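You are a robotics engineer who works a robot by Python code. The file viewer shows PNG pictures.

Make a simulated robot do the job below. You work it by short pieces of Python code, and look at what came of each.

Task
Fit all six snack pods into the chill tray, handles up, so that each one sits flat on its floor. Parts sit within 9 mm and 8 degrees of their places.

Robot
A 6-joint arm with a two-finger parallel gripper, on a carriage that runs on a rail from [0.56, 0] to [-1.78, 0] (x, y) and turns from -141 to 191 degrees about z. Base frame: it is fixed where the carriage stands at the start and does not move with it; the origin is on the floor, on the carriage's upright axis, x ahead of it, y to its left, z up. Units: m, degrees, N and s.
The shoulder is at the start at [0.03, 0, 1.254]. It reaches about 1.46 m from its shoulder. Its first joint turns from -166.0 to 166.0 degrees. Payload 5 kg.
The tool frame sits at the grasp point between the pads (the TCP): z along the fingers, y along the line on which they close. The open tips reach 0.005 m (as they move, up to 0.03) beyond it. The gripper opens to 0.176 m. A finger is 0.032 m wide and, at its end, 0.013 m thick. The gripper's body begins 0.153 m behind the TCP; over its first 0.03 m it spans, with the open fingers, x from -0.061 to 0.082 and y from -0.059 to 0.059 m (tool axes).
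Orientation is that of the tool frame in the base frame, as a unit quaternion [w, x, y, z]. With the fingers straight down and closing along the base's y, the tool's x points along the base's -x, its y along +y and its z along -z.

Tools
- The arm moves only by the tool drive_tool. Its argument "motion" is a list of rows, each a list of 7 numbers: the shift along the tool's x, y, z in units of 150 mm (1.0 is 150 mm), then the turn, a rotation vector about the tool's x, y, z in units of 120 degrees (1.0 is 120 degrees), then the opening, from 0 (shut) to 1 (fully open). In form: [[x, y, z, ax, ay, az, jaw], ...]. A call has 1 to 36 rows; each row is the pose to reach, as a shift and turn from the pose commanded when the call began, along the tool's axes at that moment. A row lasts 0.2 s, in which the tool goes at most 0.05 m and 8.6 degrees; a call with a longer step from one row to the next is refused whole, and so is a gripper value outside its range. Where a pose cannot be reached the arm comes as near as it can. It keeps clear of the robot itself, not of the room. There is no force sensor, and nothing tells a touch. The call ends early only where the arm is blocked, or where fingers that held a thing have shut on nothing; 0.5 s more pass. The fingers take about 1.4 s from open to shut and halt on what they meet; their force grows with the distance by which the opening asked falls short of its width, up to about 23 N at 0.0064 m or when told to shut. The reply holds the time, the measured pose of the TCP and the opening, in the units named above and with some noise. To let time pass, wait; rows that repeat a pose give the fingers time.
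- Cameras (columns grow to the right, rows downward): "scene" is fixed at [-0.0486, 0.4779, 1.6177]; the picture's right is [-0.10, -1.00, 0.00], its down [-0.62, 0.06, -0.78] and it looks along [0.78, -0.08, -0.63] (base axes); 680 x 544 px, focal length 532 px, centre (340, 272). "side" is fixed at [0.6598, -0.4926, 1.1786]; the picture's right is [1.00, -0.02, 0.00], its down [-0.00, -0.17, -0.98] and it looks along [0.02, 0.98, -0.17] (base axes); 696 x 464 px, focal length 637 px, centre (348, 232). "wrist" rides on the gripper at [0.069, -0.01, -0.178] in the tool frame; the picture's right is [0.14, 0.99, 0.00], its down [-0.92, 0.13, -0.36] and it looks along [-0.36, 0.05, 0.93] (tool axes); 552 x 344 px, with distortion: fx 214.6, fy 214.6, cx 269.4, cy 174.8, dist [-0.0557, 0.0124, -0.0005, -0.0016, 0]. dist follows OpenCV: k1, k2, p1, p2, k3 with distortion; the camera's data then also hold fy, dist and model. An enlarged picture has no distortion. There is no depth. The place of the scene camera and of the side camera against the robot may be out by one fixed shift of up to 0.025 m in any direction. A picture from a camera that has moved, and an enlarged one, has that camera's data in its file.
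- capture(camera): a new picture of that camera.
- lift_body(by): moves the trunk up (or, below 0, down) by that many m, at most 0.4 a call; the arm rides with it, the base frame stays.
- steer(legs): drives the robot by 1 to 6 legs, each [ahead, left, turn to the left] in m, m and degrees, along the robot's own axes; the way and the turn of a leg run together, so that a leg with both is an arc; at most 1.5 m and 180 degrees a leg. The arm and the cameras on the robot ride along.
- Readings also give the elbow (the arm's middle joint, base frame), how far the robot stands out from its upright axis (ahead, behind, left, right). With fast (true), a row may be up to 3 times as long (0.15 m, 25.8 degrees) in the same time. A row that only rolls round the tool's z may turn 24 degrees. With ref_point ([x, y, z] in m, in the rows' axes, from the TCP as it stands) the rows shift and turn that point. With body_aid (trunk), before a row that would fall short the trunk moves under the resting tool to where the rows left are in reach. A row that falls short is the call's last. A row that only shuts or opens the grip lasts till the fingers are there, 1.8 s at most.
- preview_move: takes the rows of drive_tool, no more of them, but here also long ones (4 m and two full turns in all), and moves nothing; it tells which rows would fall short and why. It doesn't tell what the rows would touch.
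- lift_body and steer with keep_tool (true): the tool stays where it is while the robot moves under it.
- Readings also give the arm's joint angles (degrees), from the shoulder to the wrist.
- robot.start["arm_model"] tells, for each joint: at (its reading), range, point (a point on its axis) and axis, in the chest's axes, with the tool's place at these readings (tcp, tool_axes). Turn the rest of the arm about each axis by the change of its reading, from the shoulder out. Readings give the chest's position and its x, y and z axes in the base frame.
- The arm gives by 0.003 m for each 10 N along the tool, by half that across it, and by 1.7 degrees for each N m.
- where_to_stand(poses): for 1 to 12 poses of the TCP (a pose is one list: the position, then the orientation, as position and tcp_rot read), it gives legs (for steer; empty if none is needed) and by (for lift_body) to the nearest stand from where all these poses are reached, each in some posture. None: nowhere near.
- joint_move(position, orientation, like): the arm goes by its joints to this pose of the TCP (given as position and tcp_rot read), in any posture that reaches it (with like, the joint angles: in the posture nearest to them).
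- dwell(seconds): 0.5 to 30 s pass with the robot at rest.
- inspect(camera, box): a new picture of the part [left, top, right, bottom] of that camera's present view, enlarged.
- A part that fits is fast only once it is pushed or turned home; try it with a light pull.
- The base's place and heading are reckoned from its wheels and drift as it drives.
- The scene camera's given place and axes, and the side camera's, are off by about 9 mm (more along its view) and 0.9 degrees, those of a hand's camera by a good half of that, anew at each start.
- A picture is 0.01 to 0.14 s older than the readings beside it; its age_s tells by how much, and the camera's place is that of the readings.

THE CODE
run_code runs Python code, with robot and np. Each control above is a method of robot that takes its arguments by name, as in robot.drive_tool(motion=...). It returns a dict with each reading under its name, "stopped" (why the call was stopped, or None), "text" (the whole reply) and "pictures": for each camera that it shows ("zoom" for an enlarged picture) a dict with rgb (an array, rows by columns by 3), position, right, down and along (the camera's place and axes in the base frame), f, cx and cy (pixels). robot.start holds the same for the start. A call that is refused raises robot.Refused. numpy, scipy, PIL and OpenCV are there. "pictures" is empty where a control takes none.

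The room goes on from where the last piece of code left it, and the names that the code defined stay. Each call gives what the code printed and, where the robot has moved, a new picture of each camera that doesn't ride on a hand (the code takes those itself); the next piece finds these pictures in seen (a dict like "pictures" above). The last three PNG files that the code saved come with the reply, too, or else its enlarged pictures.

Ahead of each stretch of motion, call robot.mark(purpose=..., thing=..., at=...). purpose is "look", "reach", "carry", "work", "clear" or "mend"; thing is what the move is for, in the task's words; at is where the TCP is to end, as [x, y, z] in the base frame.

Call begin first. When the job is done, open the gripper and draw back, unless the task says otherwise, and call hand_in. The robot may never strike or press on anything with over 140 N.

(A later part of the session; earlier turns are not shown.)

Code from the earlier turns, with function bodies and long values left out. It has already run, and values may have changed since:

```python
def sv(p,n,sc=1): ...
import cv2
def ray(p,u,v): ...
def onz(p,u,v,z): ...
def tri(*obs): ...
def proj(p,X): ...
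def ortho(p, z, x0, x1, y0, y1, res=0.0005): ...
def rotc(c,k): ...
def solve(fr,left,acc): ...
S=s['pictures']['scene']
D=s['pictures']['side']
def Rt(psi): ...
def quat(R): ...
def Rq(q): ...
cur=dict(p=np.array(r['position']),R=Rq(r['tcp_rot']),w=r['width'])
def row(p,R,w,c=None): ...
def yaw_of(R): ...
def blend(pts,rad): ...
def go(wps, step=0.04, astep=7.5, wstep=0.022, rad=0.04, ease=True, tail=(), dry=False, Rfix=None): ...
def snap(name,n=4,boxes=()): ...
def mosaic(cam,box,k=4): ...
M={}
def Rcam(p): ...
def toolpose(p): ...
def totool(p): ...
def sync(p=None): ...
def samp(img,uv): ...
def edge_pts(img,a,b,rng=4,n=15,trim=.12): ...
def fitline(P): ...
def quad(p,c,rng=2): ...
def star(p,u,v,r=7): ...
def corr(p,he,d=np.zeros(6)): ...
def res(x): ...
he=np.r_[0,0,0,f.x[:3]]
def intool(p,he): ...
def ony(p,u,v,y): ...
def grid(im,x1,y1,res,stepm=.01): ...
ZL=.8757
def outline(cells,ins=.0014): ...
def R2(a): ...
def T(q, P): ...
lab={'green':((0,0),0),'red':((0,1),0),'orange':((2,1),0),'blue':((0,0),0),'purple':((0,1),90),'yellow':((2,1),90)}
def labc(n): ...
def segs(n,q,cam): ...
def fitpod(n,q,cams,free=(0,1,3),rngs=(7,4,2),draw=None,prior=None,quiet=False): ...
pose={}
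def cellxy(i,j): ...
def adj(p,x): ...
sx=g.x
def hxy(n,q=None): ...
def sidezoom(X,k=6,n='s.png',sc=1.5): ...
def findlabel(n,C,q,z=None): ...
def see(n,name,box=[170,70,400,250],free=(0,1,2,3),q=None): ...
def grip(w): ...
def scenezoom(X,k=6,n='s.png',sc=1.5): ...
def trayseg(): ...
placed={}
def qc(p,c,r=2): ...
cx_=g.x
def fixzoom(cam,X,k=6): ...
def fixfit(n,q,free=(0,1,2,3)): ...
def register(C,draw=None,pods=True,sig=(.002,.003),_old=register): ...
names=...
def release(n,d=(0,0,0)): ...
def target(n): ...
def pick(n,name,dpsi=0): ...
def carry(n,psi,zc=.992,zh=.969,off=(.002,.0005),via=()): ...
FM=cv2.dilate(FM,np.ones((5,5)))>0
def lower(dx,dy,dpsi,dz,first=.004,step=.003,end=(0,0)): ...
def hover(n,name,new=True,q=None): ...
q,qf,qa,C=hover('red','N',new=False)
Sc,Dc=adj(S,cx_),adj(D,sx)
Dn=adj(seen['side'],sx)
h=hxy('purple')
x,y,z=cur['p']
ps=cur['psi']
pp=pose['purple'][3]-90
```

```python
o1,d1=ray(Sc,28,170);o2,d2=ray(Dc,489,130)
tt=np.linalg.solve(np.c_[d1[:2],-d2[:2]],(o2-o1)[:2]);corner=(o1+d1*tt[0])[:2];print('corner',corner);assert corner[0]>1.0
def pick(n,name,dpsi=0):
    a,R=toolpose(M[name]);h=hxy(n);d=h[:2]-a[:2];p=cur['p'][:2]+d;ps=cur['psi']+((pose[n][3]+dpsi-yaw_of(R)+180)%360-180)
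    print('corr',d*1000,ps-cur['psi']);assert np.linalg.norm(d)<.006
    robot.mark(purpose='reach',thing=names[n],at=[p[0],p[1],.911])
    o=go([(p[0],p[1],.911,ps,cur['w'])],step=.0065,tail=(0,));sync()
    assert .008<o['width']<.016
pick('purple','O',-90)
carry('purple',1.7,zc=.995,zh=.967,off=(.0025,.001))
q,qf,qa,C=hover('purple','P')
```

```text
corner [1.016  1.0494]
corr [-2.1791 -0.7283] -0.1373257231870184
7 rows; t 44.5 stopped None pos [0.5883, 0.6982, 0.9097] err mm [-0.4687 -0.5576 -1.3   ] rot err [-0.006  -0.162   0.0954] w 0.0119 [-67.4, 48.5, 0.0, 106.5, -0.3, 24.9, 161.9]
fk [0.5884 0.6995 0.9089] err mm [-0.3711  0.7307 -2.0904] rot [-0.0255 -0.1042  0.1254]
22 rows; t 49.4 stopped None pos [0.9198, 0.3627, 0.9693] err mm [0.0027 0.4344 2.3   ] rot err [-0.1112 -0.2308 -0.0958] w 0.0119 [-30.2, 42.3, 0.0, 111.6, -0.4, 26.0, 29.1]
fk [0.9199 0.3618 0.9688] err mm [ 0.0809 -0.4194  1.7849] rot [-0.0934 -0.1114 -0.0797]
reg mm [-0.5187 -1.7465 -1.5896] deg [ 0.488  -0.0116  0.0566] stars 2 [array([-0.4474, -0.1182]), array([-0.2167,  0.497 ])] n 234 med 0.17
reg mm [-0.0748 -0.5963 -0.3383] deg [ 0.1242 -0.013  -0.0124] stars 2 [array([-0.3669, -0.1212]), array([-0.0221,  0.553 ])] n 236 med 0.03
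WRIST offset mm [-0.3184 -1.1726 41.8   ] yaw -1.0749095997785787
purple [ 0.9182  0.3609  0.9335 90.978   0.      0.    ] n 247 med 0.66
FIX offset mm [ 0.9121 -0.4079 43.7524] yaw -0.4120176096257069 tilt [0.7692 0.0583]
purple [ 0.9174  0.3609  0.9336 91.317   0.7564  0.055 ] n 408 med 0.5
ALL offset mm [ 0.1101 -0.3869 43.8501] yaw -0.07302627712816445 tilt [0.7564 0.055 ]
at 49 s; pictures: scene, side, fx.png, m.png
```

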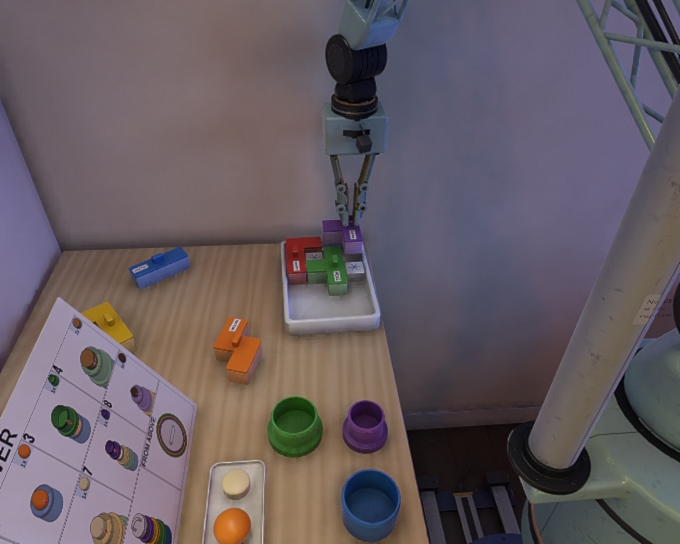

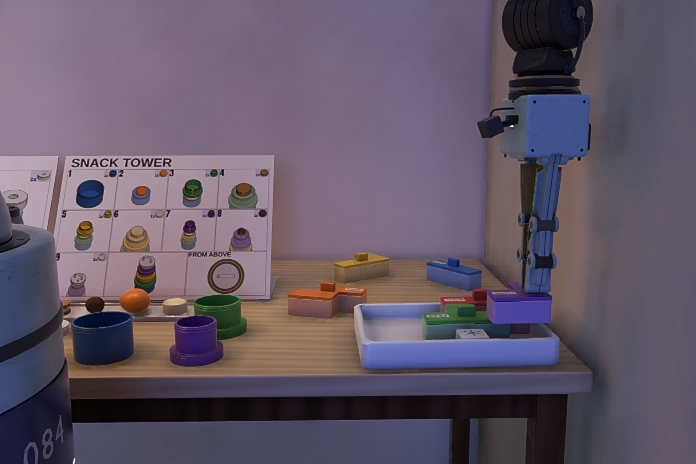

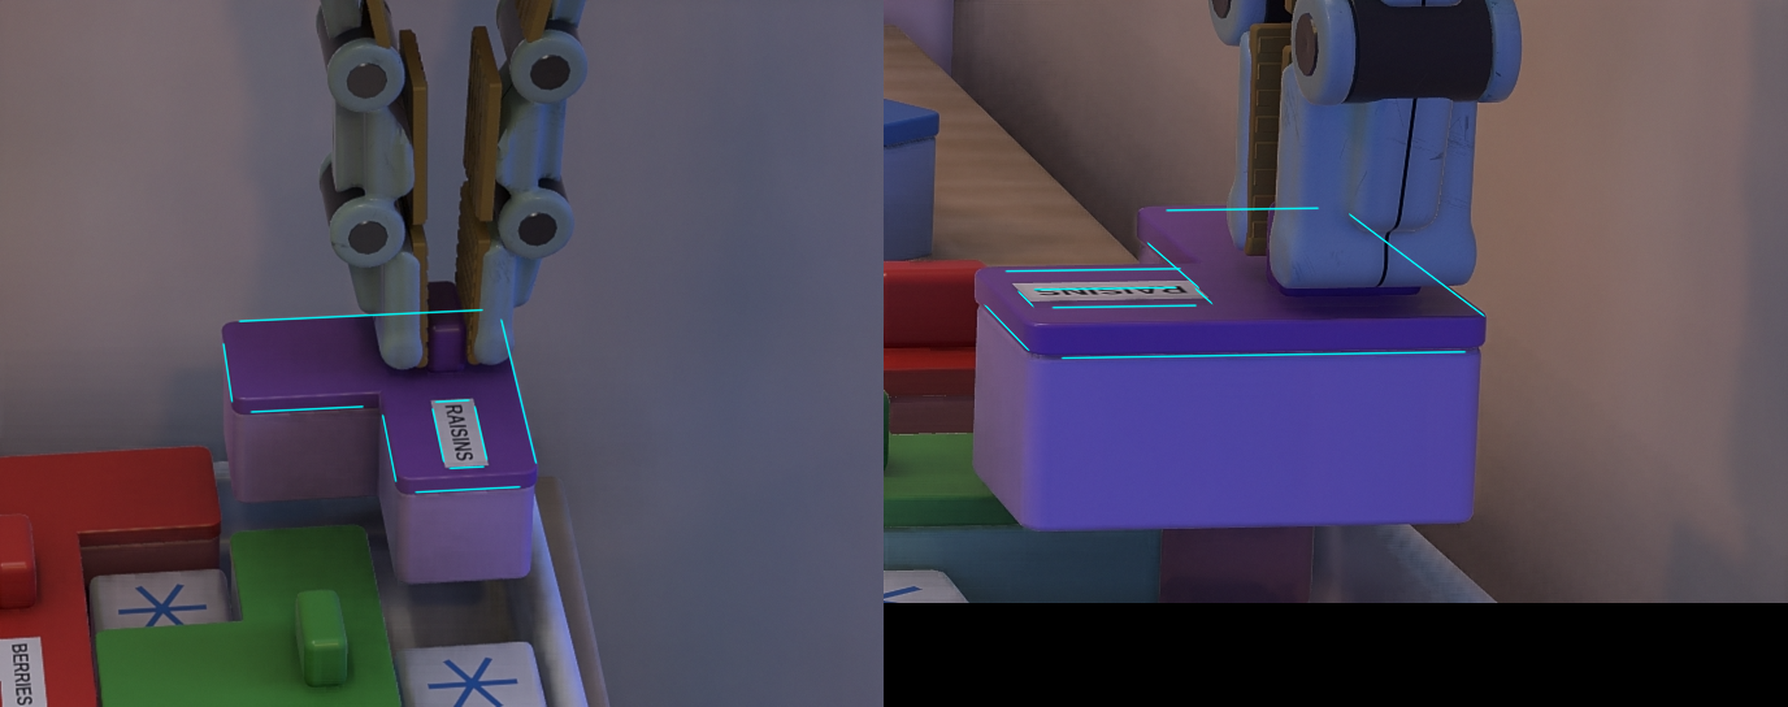

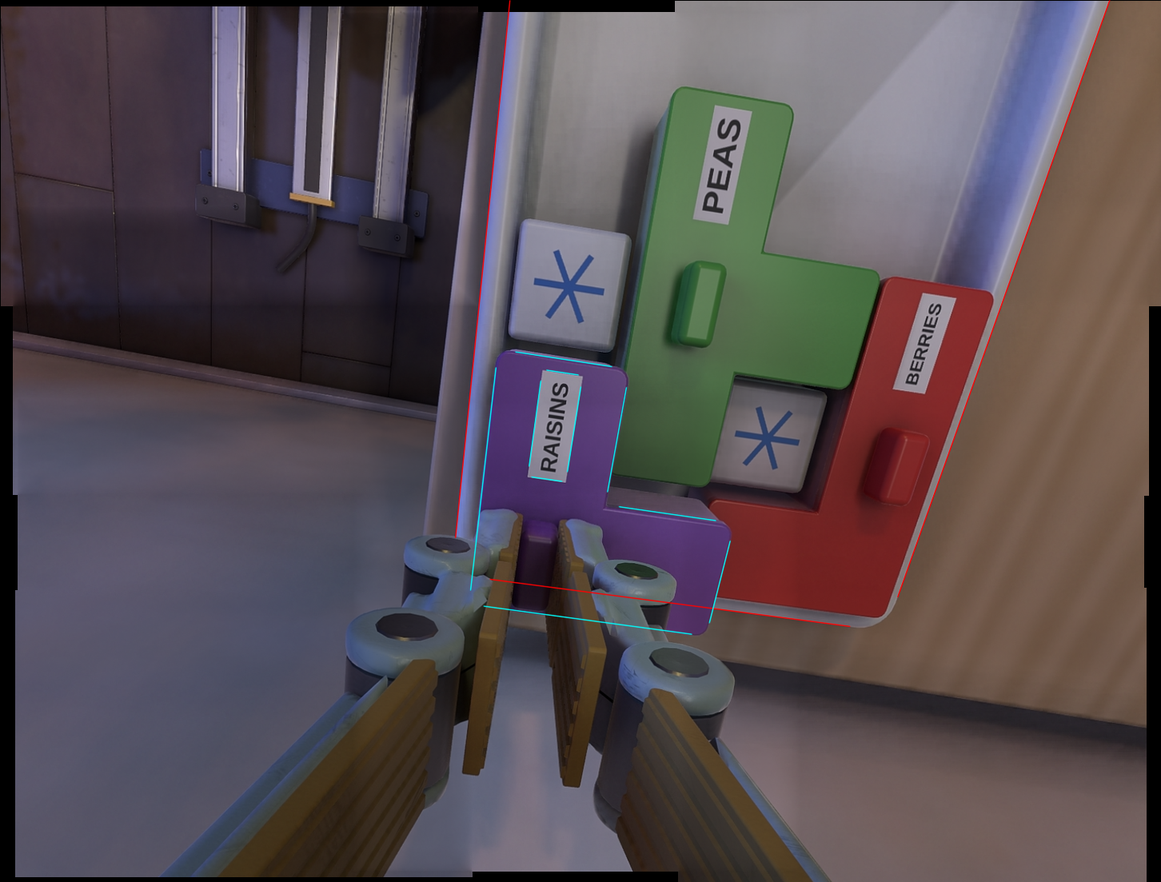

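```python
def labscore(n,q,c):
    L=labc(n);m=L.mean(0);A_=R2(lab[n][1]);t=np.linspace(-1,1,15)
    def ring(e): return np.vstack([np.c_[t*.015,np.full(15,s_*(.006+e))] for s_ in(1,-1)]+[np.c_[np.full(5,s_*(.016+e)),t[::3]*.005] for s_ in(1,-1)])@A_.T+m
    return samp(c['rgb'],proj(c,T(q,ring(-.0008)))).min(1).mean()-samp(c['rgb'],proj(c,T(q,ring(.0008)))).min(1).mean()
_fixfit=fixfit
def fixfit(n,q):
    X=hxy(n,q);a=fixzoom('scene',X);b=fixzoom('side',X);best=(-1e9,q)
    for dz in np.arange(-.004,.0041,.0004):
        for dx in np.arange(-.003,.0031,.00075):
            for dy in np.arange(-.002,.0021,.00067):
                k=q+[dx,dy,dz,0,0,0];s_=labscore(n,k,a)+labscore(n,k,b)
                if s_>best[0]: best=(s_,k)
    return _fixfit(n,best[1])
lower(.3,.4,.1,15)
q,qf,qa,C=hover('purple','Q')
```

```text
6 rows; t 50.9 stopped None pos [0.92, 0.3633, 0.9511] err mm [-0.0973  0.6344 -0.9   ] rot err [-0.1128 -0.1164 -0.1958] w 0.0119 [-30.1, 43.6, 0.0, 111.6, -0.3, 24.7, 29.0]
fk [0.9205 0.3615 0.9504] err mm [ 0.3575 -1.1681 -1.5915] rot [-0.0805 -0.0455 -0.0863]
reg mm [-1.2267 -1.7566  0.282 ] deg [ 0.5804 -0.0838 -0.0699] stars 1 [array([-0.4512,  0.221 ])] n 234 med 0.11
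reg mm [-0.1182 -0.4626 -0.2464] deg [ 0.0999 -0.0199 -0.0162] stars 1 [array([-0.2844,  0.2951])] n 234 med 0.04
WRIST offset mm [ 0.2398  0.0114 26.8   ] yaw 0.0029888744237354103
purple [ 0.9169  0.3607  0.9179 90.9786  0.      0.    ] n 255 med 0.49
FIX offset mm [-0.3902 -0.5371 28.2196] yaw -0.4114003490410738 tilt [1.4282 0.3691]
purple [ 0.9169  0.3606  0.9172 91.036   1.3164  0.3971] n 412 med 0.58
ALL offset mm [-0.4079 -0.7004 27.5088] yaw -0.3540480904014487 tilt [1.3164 0.3971]
at 51 s; pictures: scene, side, fx.png, m.png
```

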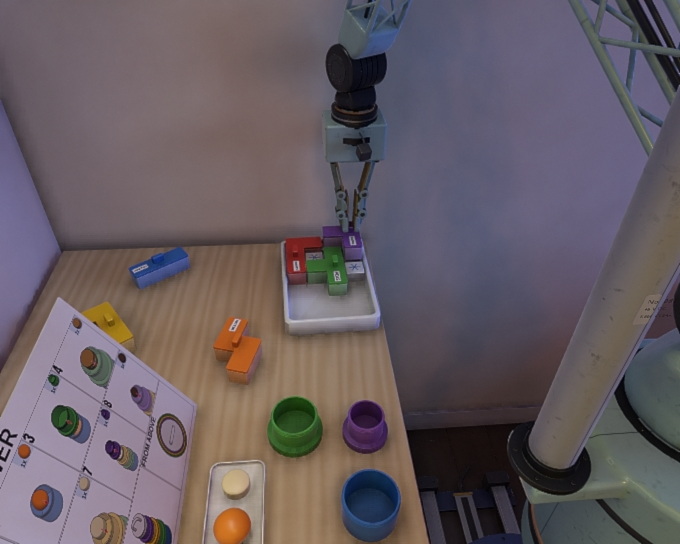

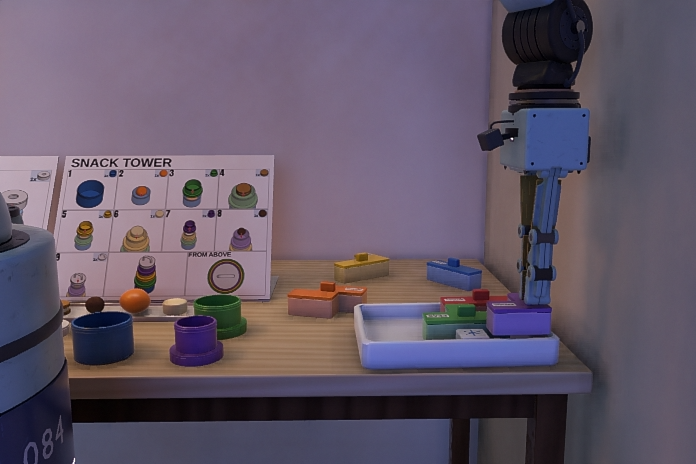

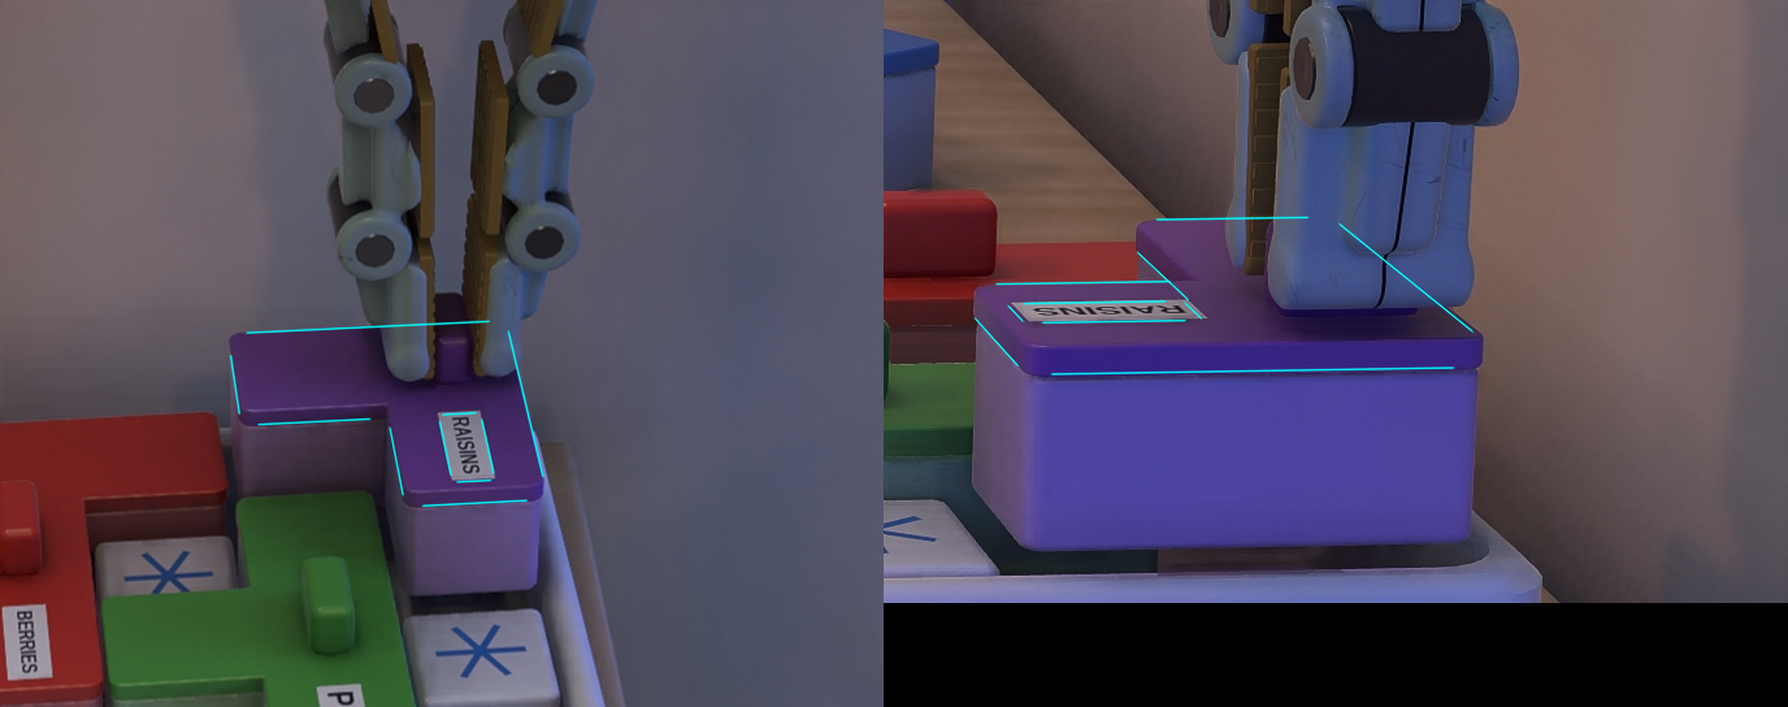

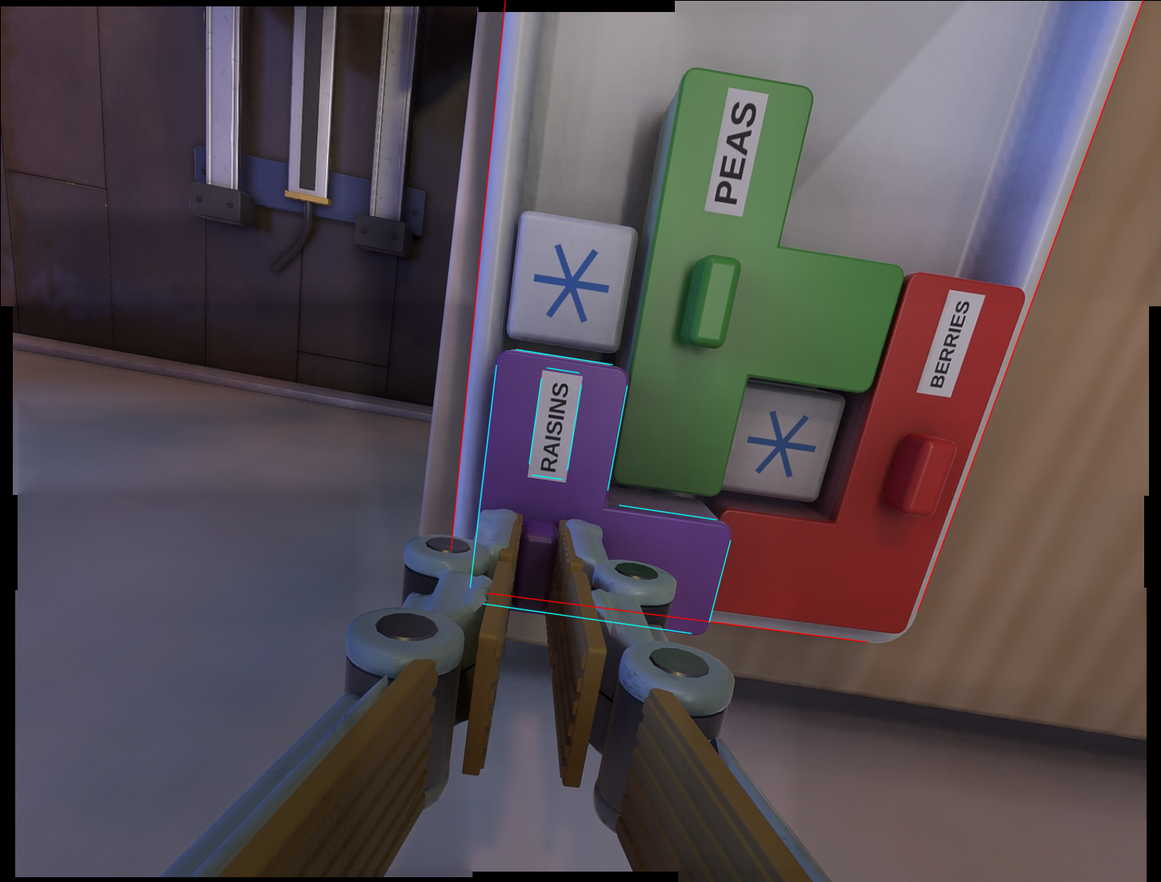

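```python
lower(.1,.4,0,28,first=.003)
q,qf,qa,C=hover('purple','R')
```

```text
10 rows; t 53.1 stopped None pos [0.9208, 0.3632, 0.9239] err mm [ 0.6027  0.1344 -0.1   ] rot err [-0.1128 -0.1164 -0.1958] w 0.0119 [-30.1, 45.8, 0.0, 111.6, -0.2, 22.5, 28.9]
fk [0.9205 0.3632 0.9232] err mm [ 0.2611  0.1016 -0.7857] rot [-0.0379 -0.0432 -0.139 ]
reg mm [-0.8165 -1.0394  2.3451] deg [ 0.1556  0.0908 -0.0612] stars 0 [] n 173 med 0.05
reg mm [ 0.1121 -0.5074 -0.2868] deg [0.1183 0.0118 0.0094] stars 0 [] n 178 med 0.06
WRIST offset mm [-0.6003  1.3958 -1.2   ] yaw 0.9090149206776346
purple [ 0.9175  0.3606  0.8903 90.4717  0.      0.    ] n 251 med 0.5
FIX offset mm [ 0.1761 -0.6471  0.5677] yaw -0.9183438084734803 tilt [0.6334 0.8742]
purple [ 0.9179  0.3608  0.89   90.1846  0.1172  0.4146] n 398 med 0.73
ALL offset mm [ 0.6492 -0.4512  0.2918] yaw -1.205435332079233 tilt [0.1172 0.4146]
at 53 s; pictures: scene, side, fx.png, m.png
```

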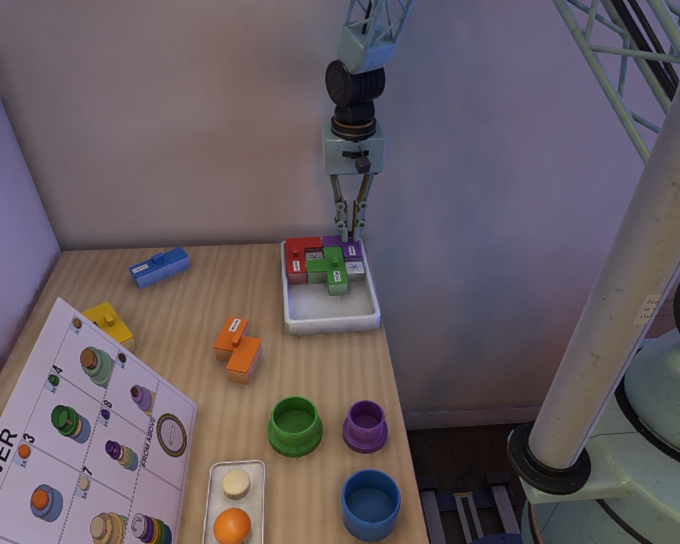

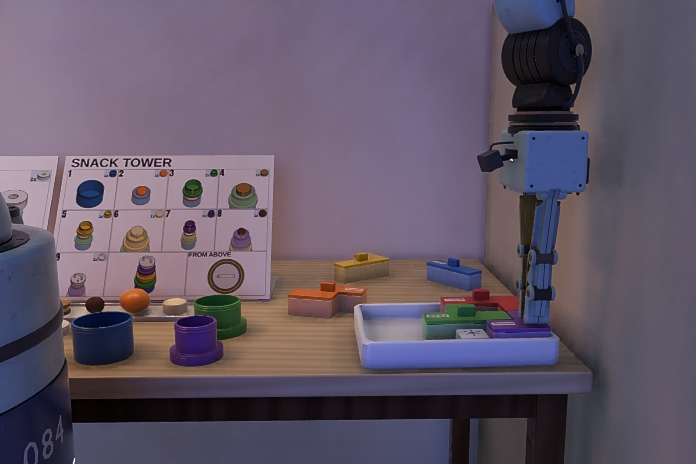

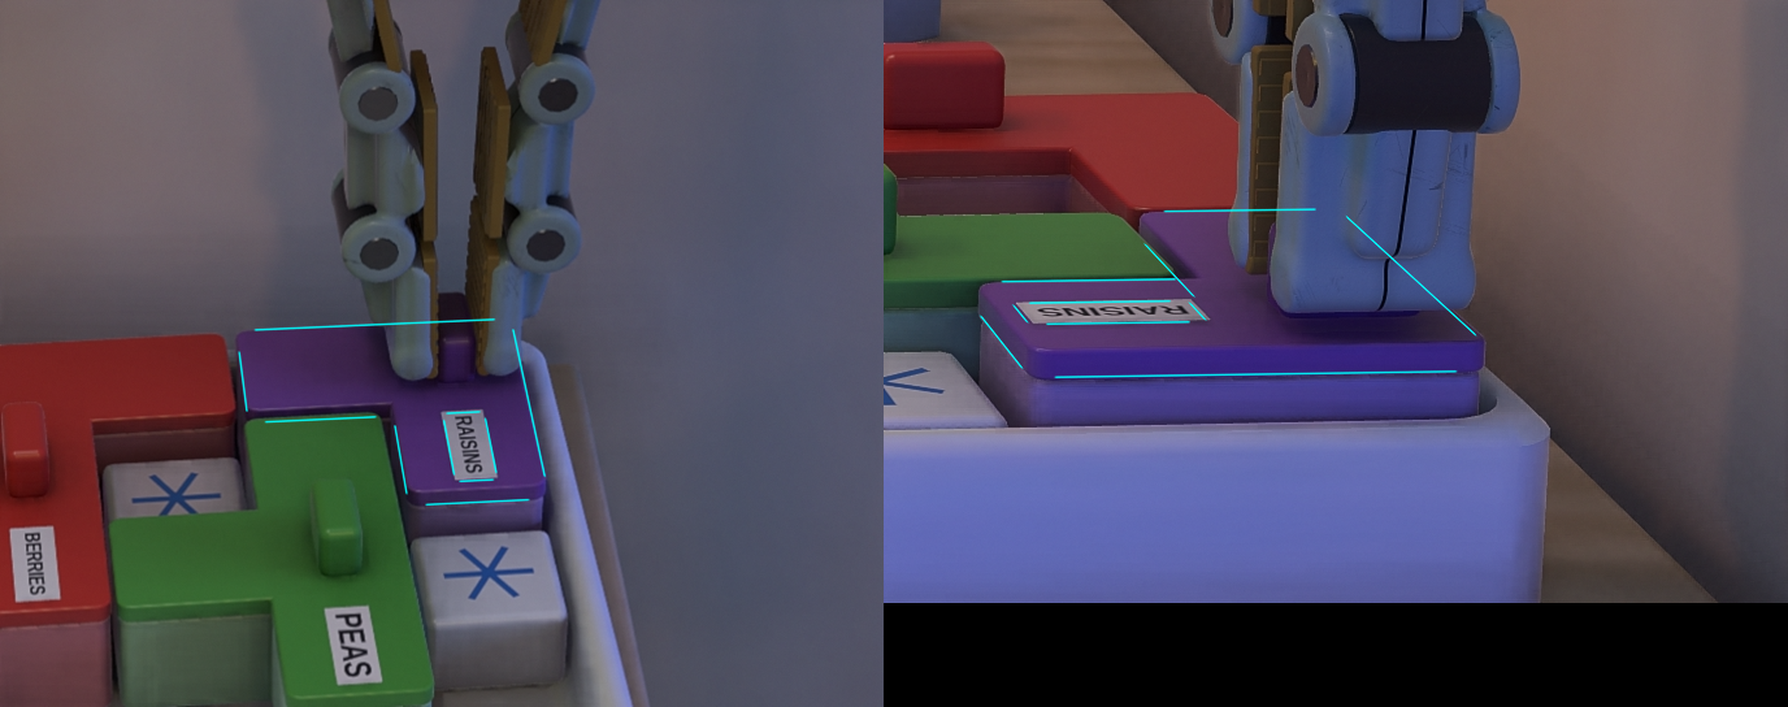

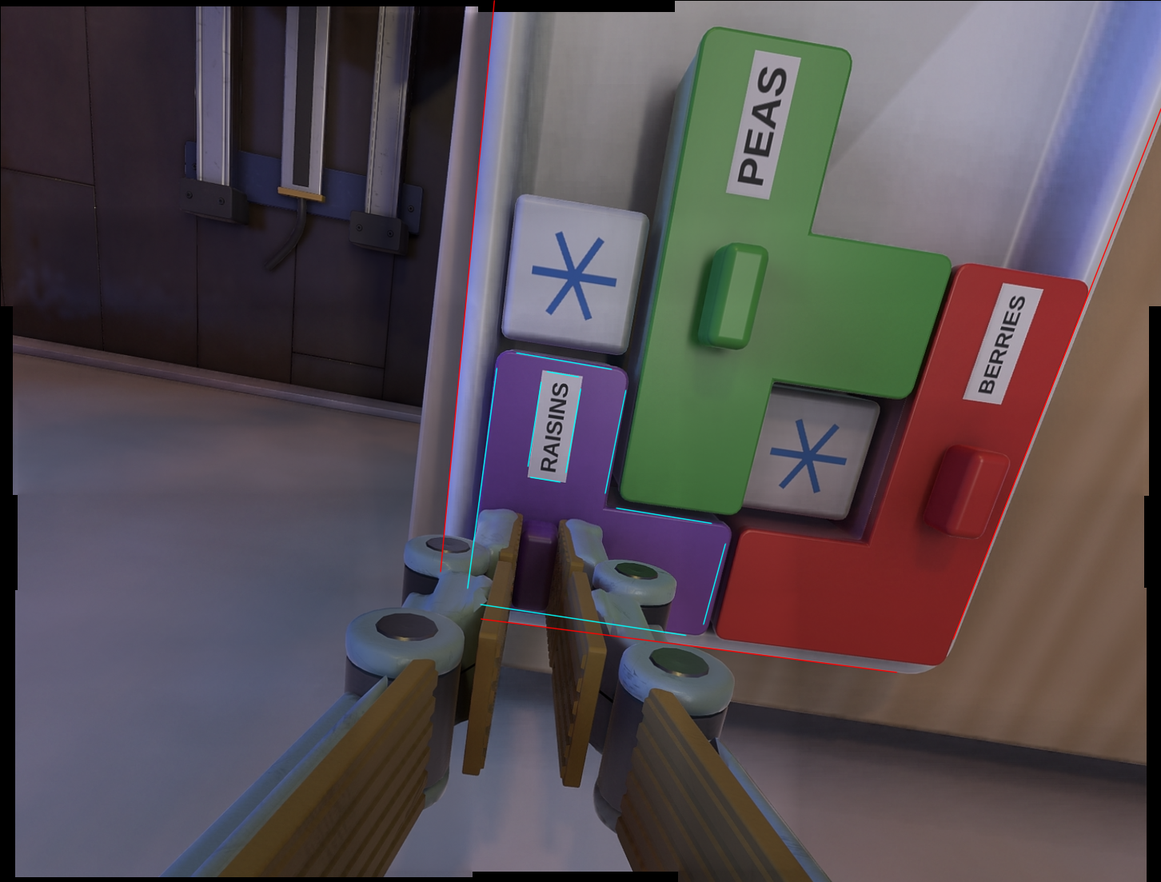

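```python
release('purple')
h=hxy('blue');x,y,z=cur['p'];ps=cur['psi'];pp=pose['blue'][3]
robot.mark(purpose='reach',thing=names['blue'],at=[h[0],h[1],.911])
o=go([(x-.006,y,.98,ps,.046),(.882,.50,.982,-12,.052),(h[0],h[1],.978,pp,.06),(h[0],h[1],.94,pp,.06)],step=.033,rad=.03)
sync()
placed['purple']=fixfit('purple',target('purple'))
pose['blue'],C=see('blue','S',box=[110,0,450,260])
```

```text
released 53.8 0.0452 None
17 rows; t 57.7 stopped None pos [0.886, 0.7871, 0.9409] err mm [-1.0891  1.3353  0.9   ] rot err [ 0.0972 -0.3093 -0.0766] w 0.0584 [-53.1, 60.4, 0.0, 68.6, -0.3, 50.8, 108.6]
fk [0.8876 0.7874 0.9406] err mm [0.5256 1.6644 0.558 ] rot [ 0.0419 -0.2714  0.0833]
purple [ 0.9174  0.3611  0.8899 91.1358  0.      0.    ] n 252 med 0.5
FIX offset mm [ 0.1184 -0.1853  0.1727] yaw -0.2541638536829538 tilt [0.0682 0.1058]
blue [  0.8611   0.8238   0.8794 -54.94     0.       0.    ] n 194 med 0.19
handle [0.8852 0.7894 0.8794]
at 58 s; pictures: scene, side, fx.png, m.png
```

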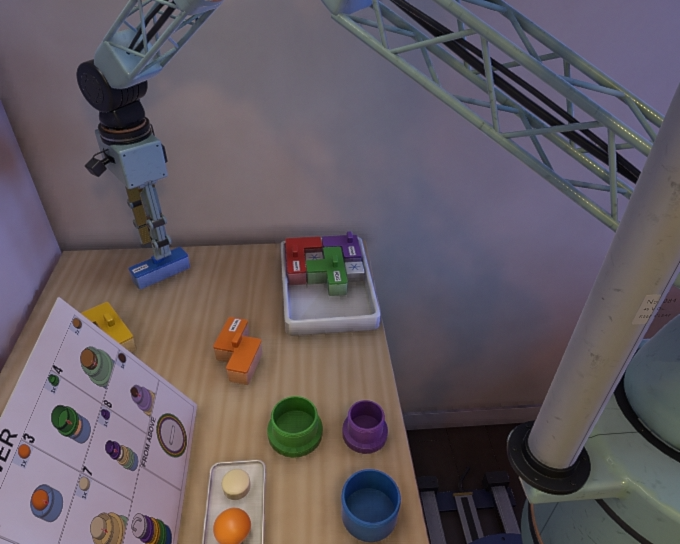

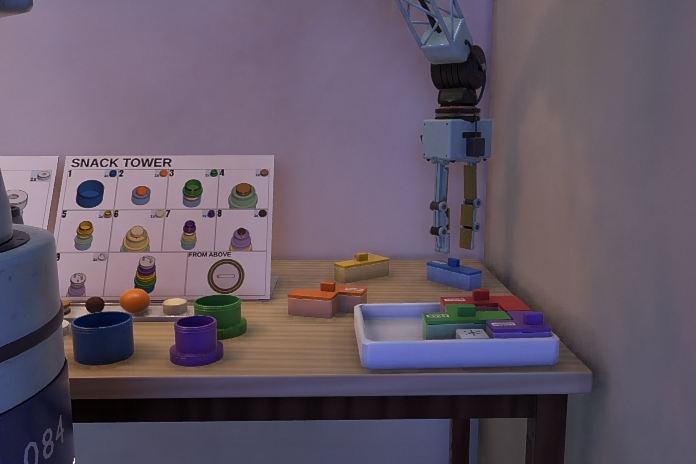

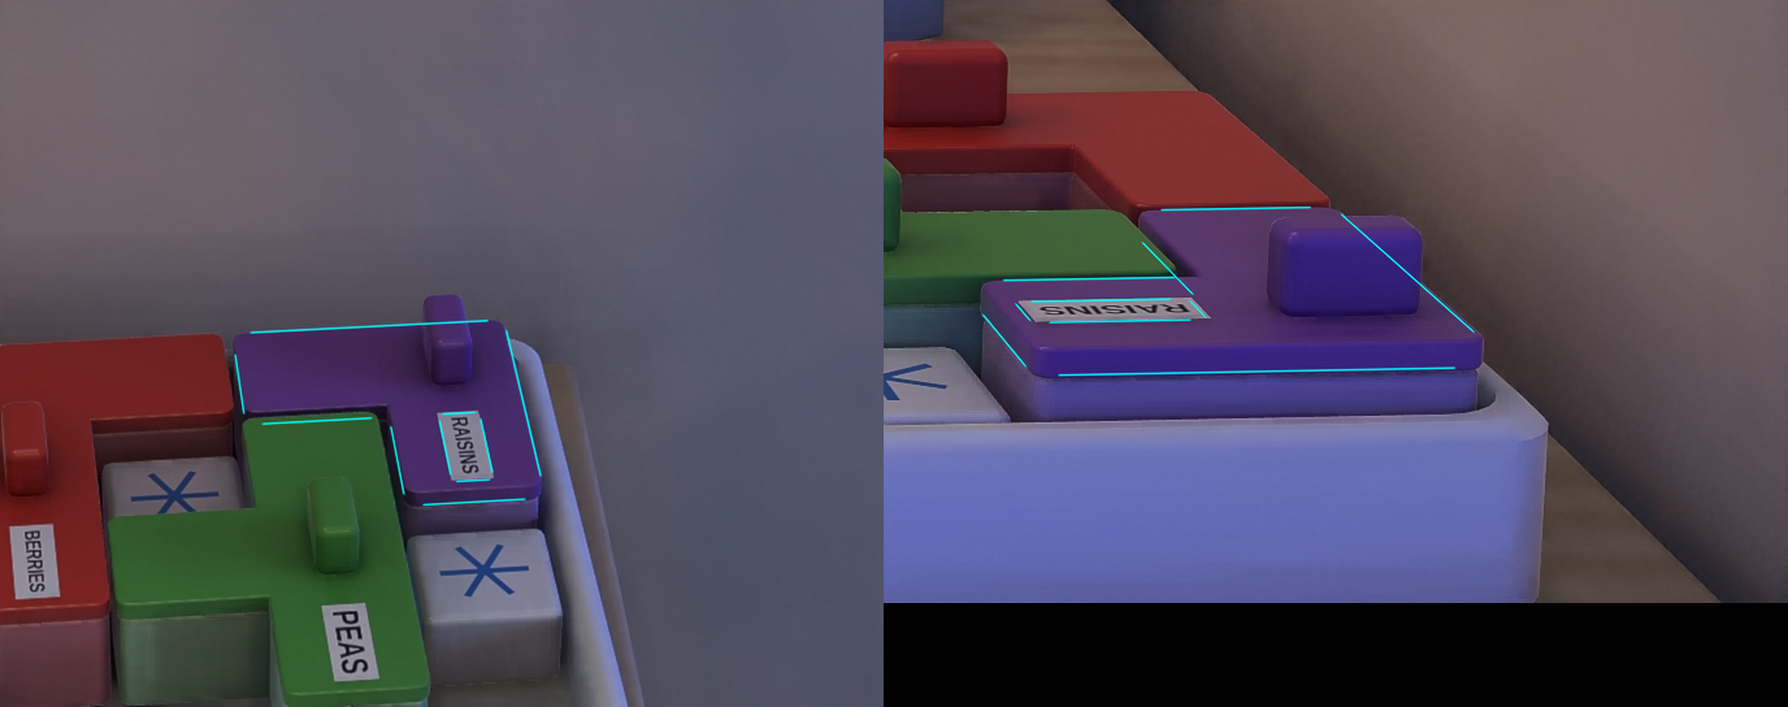

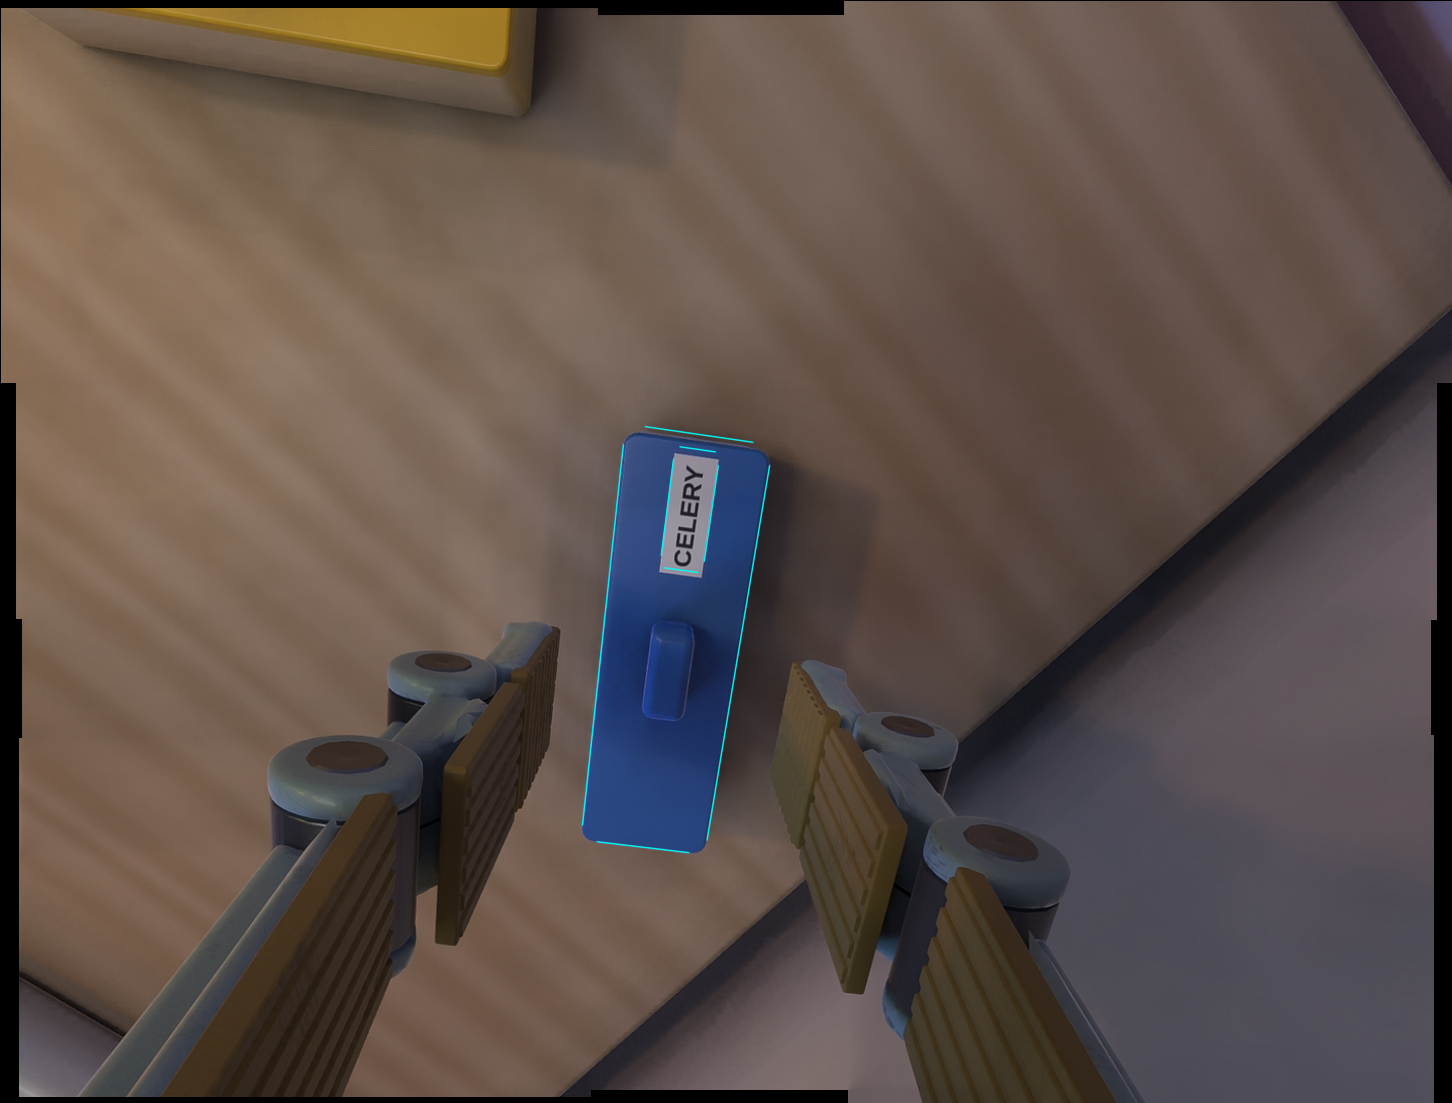

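```python
k=pose['blue'].copy();k[2]=ZL
pose['blue']=fitpod('blue',findlabel('blue',C,k),[C],rngs=(2,2,2),free=(0,1,2,3));print(hxy('blue'))
assert abs(pose['blue'][2]-ZL)<.0025
pick('blue','S')
carry('blue',1.6,zc=.998,zh=.967,off=(.0025,.0012))
q,qf,qa,C=hover('blue','U')
```

```text
blue [  0.8621   0.8224   0.8798 -54.9225   0.       0.    ] n 187 med 0.11
[0.8862 0.7881 0.8798]
Traceback (most recent call last):
  File "code36", line 3, in <module>
    assert abs(pose['blue'][2]-ZL)<.0025
           ^^^^^^^^^^^^^^^^^^^^^^^^^^^^^
AssertionError
at 58 s; pictures: none, as the robot has not moved
```

```python
h=hxy('blue');zs=sidezoom(h+[0,0,.015])
a,R=toolpose(M['S'])
im=cv2.resize(zs['rgb'],None,fx=2,fy=2,interpolation=cv2.INTER_CUBIC)
for s_ in(1,-1):
    for dz,col in((0,(255,255,0)),(.004,(255,0,0))):
        uv=proj(zs,[a+R@[e*.016,s_*.0292,.0318+dz] for e in(1,-1)])*2+.5
        cv2.line(im,tuple(uv[0].round().astype(int)),tuple(uv[1].round().astype(int)),col,1)
sv(im,'s.png')
k=pose['blue'].copy();k[2]=ZL;k[1]-=.002;k[0]+=.001;_=fixfit('blue',k)
```

```text
blue [  0.8625   0.8203   0.8757 -55.6524   0.       0.    ] n 249 med 0.64
FIX offset mm [136.8608 428.3883 -13.9683] yaw -57.04239857916114 tilt [ 0.7256 -0.874 ]
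at 58 s; pictures: s.png, fx.png
```

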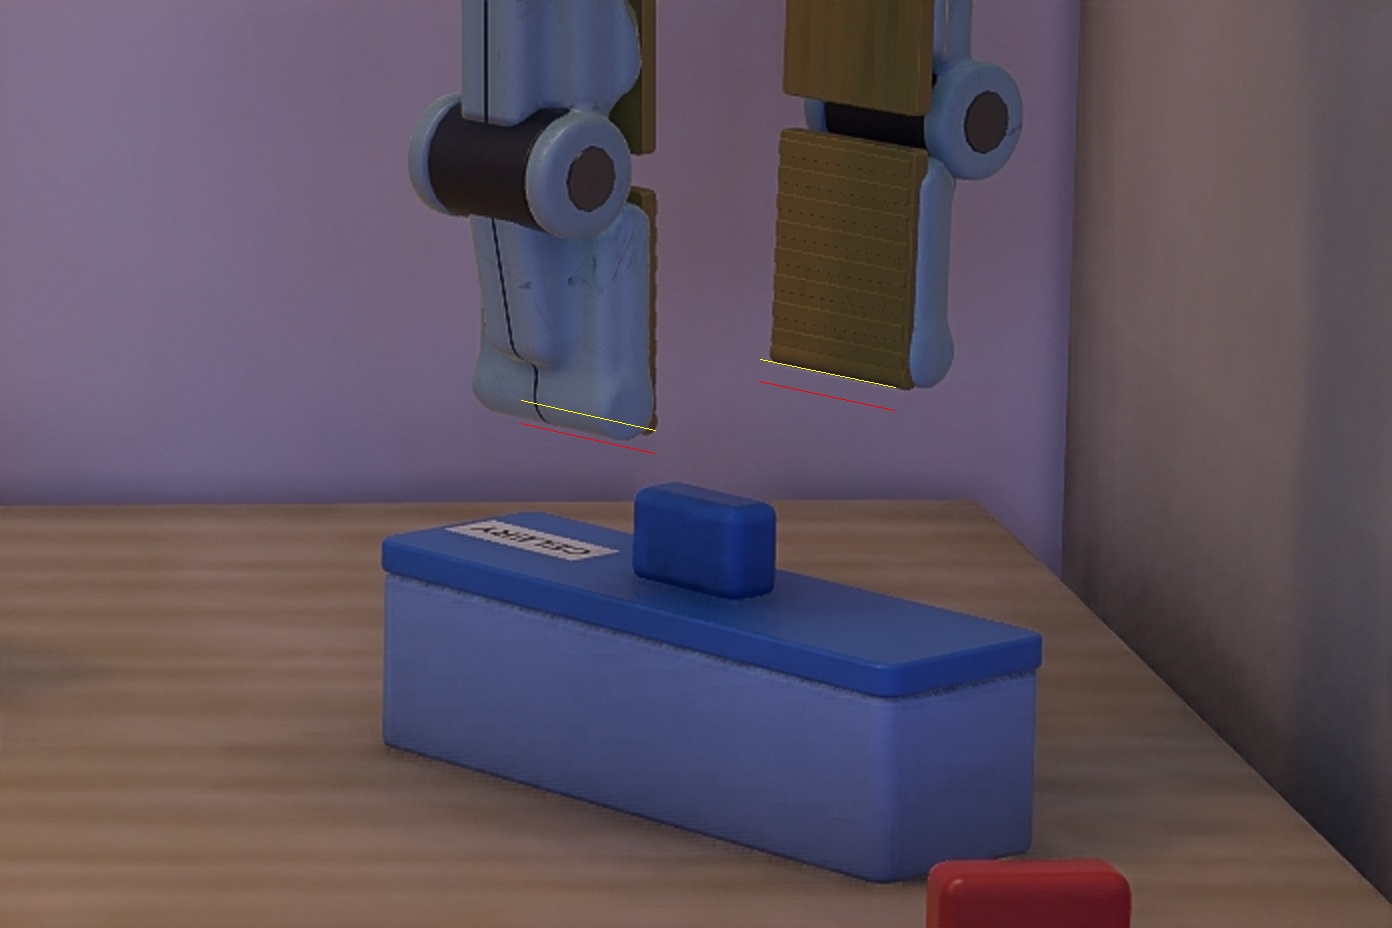

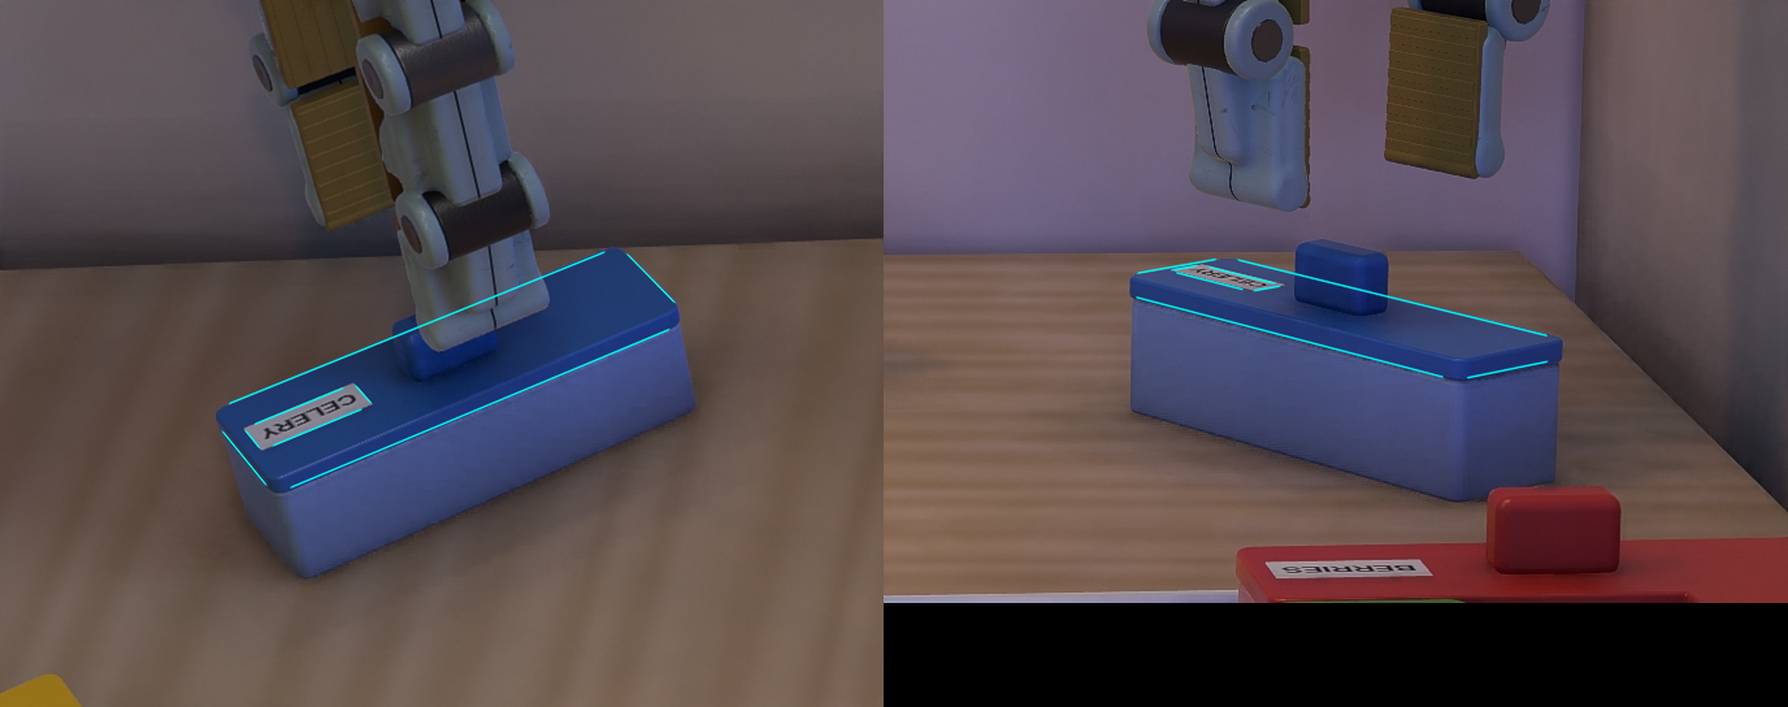

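```python
k=pose['blue'].copy();k[2]=ZL+.0007
pose['blue']=fitpod('blue',findlabel('blue',C,k),[C],rngs=(2,2,2));print(hxy('blue'))
def pick(n,name,dpsi=0,z=.911):
    a,R=toolpose(M[name]);h=hxy(n);d=h[:2]-a[:2];p=cur['p'][:2]+d;ps=cur['psi']+((pose[n][3]+dpsi-yaw_of(R)+180)%360-180)
    print('corr',d*1000,ps-cur['psi']);assert np.linalg.norm(d)<.006
    robot.mark(purpose='reach',thing=names[n],at=[p[0],p[1],z])
    o=go([(p[0],p[1],z,ps,cur['w'])],step=.0065,tail=(0,));sync()
    assert .008<o['width']<.016
pick('blue','S',z=.912)
carry('blue',1.6,zc=.998,zh=.967,off=(.0025,.0012))
q,qf,qa,C=hover('blue','U')
```

```text
blue [  0.8621   0.8224   0.8764 -55.0469   0.       0.    ] n 197 med 0.51
[0.8862 0.788  0.8764]
corr [-1.4357  0.5519] -0.025895114721521395
7 rows; t 59.9 stopped None pos [0.8855, 0.7867, 0.9123] err mm [-0.1534  0.3834  0.3   ] rot err [ 0.1988 -0.3624 -0.0507] w 0.0118 [-53.1, 61.9, 0.0, 69.1, -0.2, 48.6, 108.5]
fk [0.8847 0.7852 0.9106] err mm [-0.9157 -1.1091 -1.4429] rot [ 0.1691 -0.2846  0.089 ]
21 rows; t 64.6 stopped None pos [0.7513, 0.3601, 0.966] err mm [-0.5468  1.7097 -1.    ] rot err [-0.1146 -0.0016  0.1187] w 0.0118 [-38.3, 36.9, 0.0, 129.7, 0.1, 13.4, 36.7]
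fk [0.7514 0.3602 0.9652] err mm [-0.436   1.8439 -1.8251] rot [ 0.0086 -0.0024  0.1637]
reg mm [0.1035 0.1135 0.2847] deg [0.1825 0.0392 0.0091] stars 0 [] n 210 med 0.09
reg mm [ 0.0745 -1.0553 -0.4643] deg [ 0.2096  0.0177 -0.0047] stars 0 [] n 208 med 0.12
WRIST offset mm [-1.2069  2.5371 41.8   ] yaw -0.045963611691540285
blue [0.7064 0.3589 0.93   0.6773 0.     0.    ] n 312 med 0.68
FIX offset mm [-0.963   2.2396 40.3226] yaw -0.7126510254732787 tilt [0.7902 0.0928]
blue [0.707  0.3588 0.9295 0.7703 1.8502 0.0537] n 445 med 0.5
ALL offset mm [-0.3289  2.1922 39.7366] yaw -0.6197377975844899 tilt [1.8502 0.0537]
at 65 s; pictures: scene, side, fx.png, m.png
```

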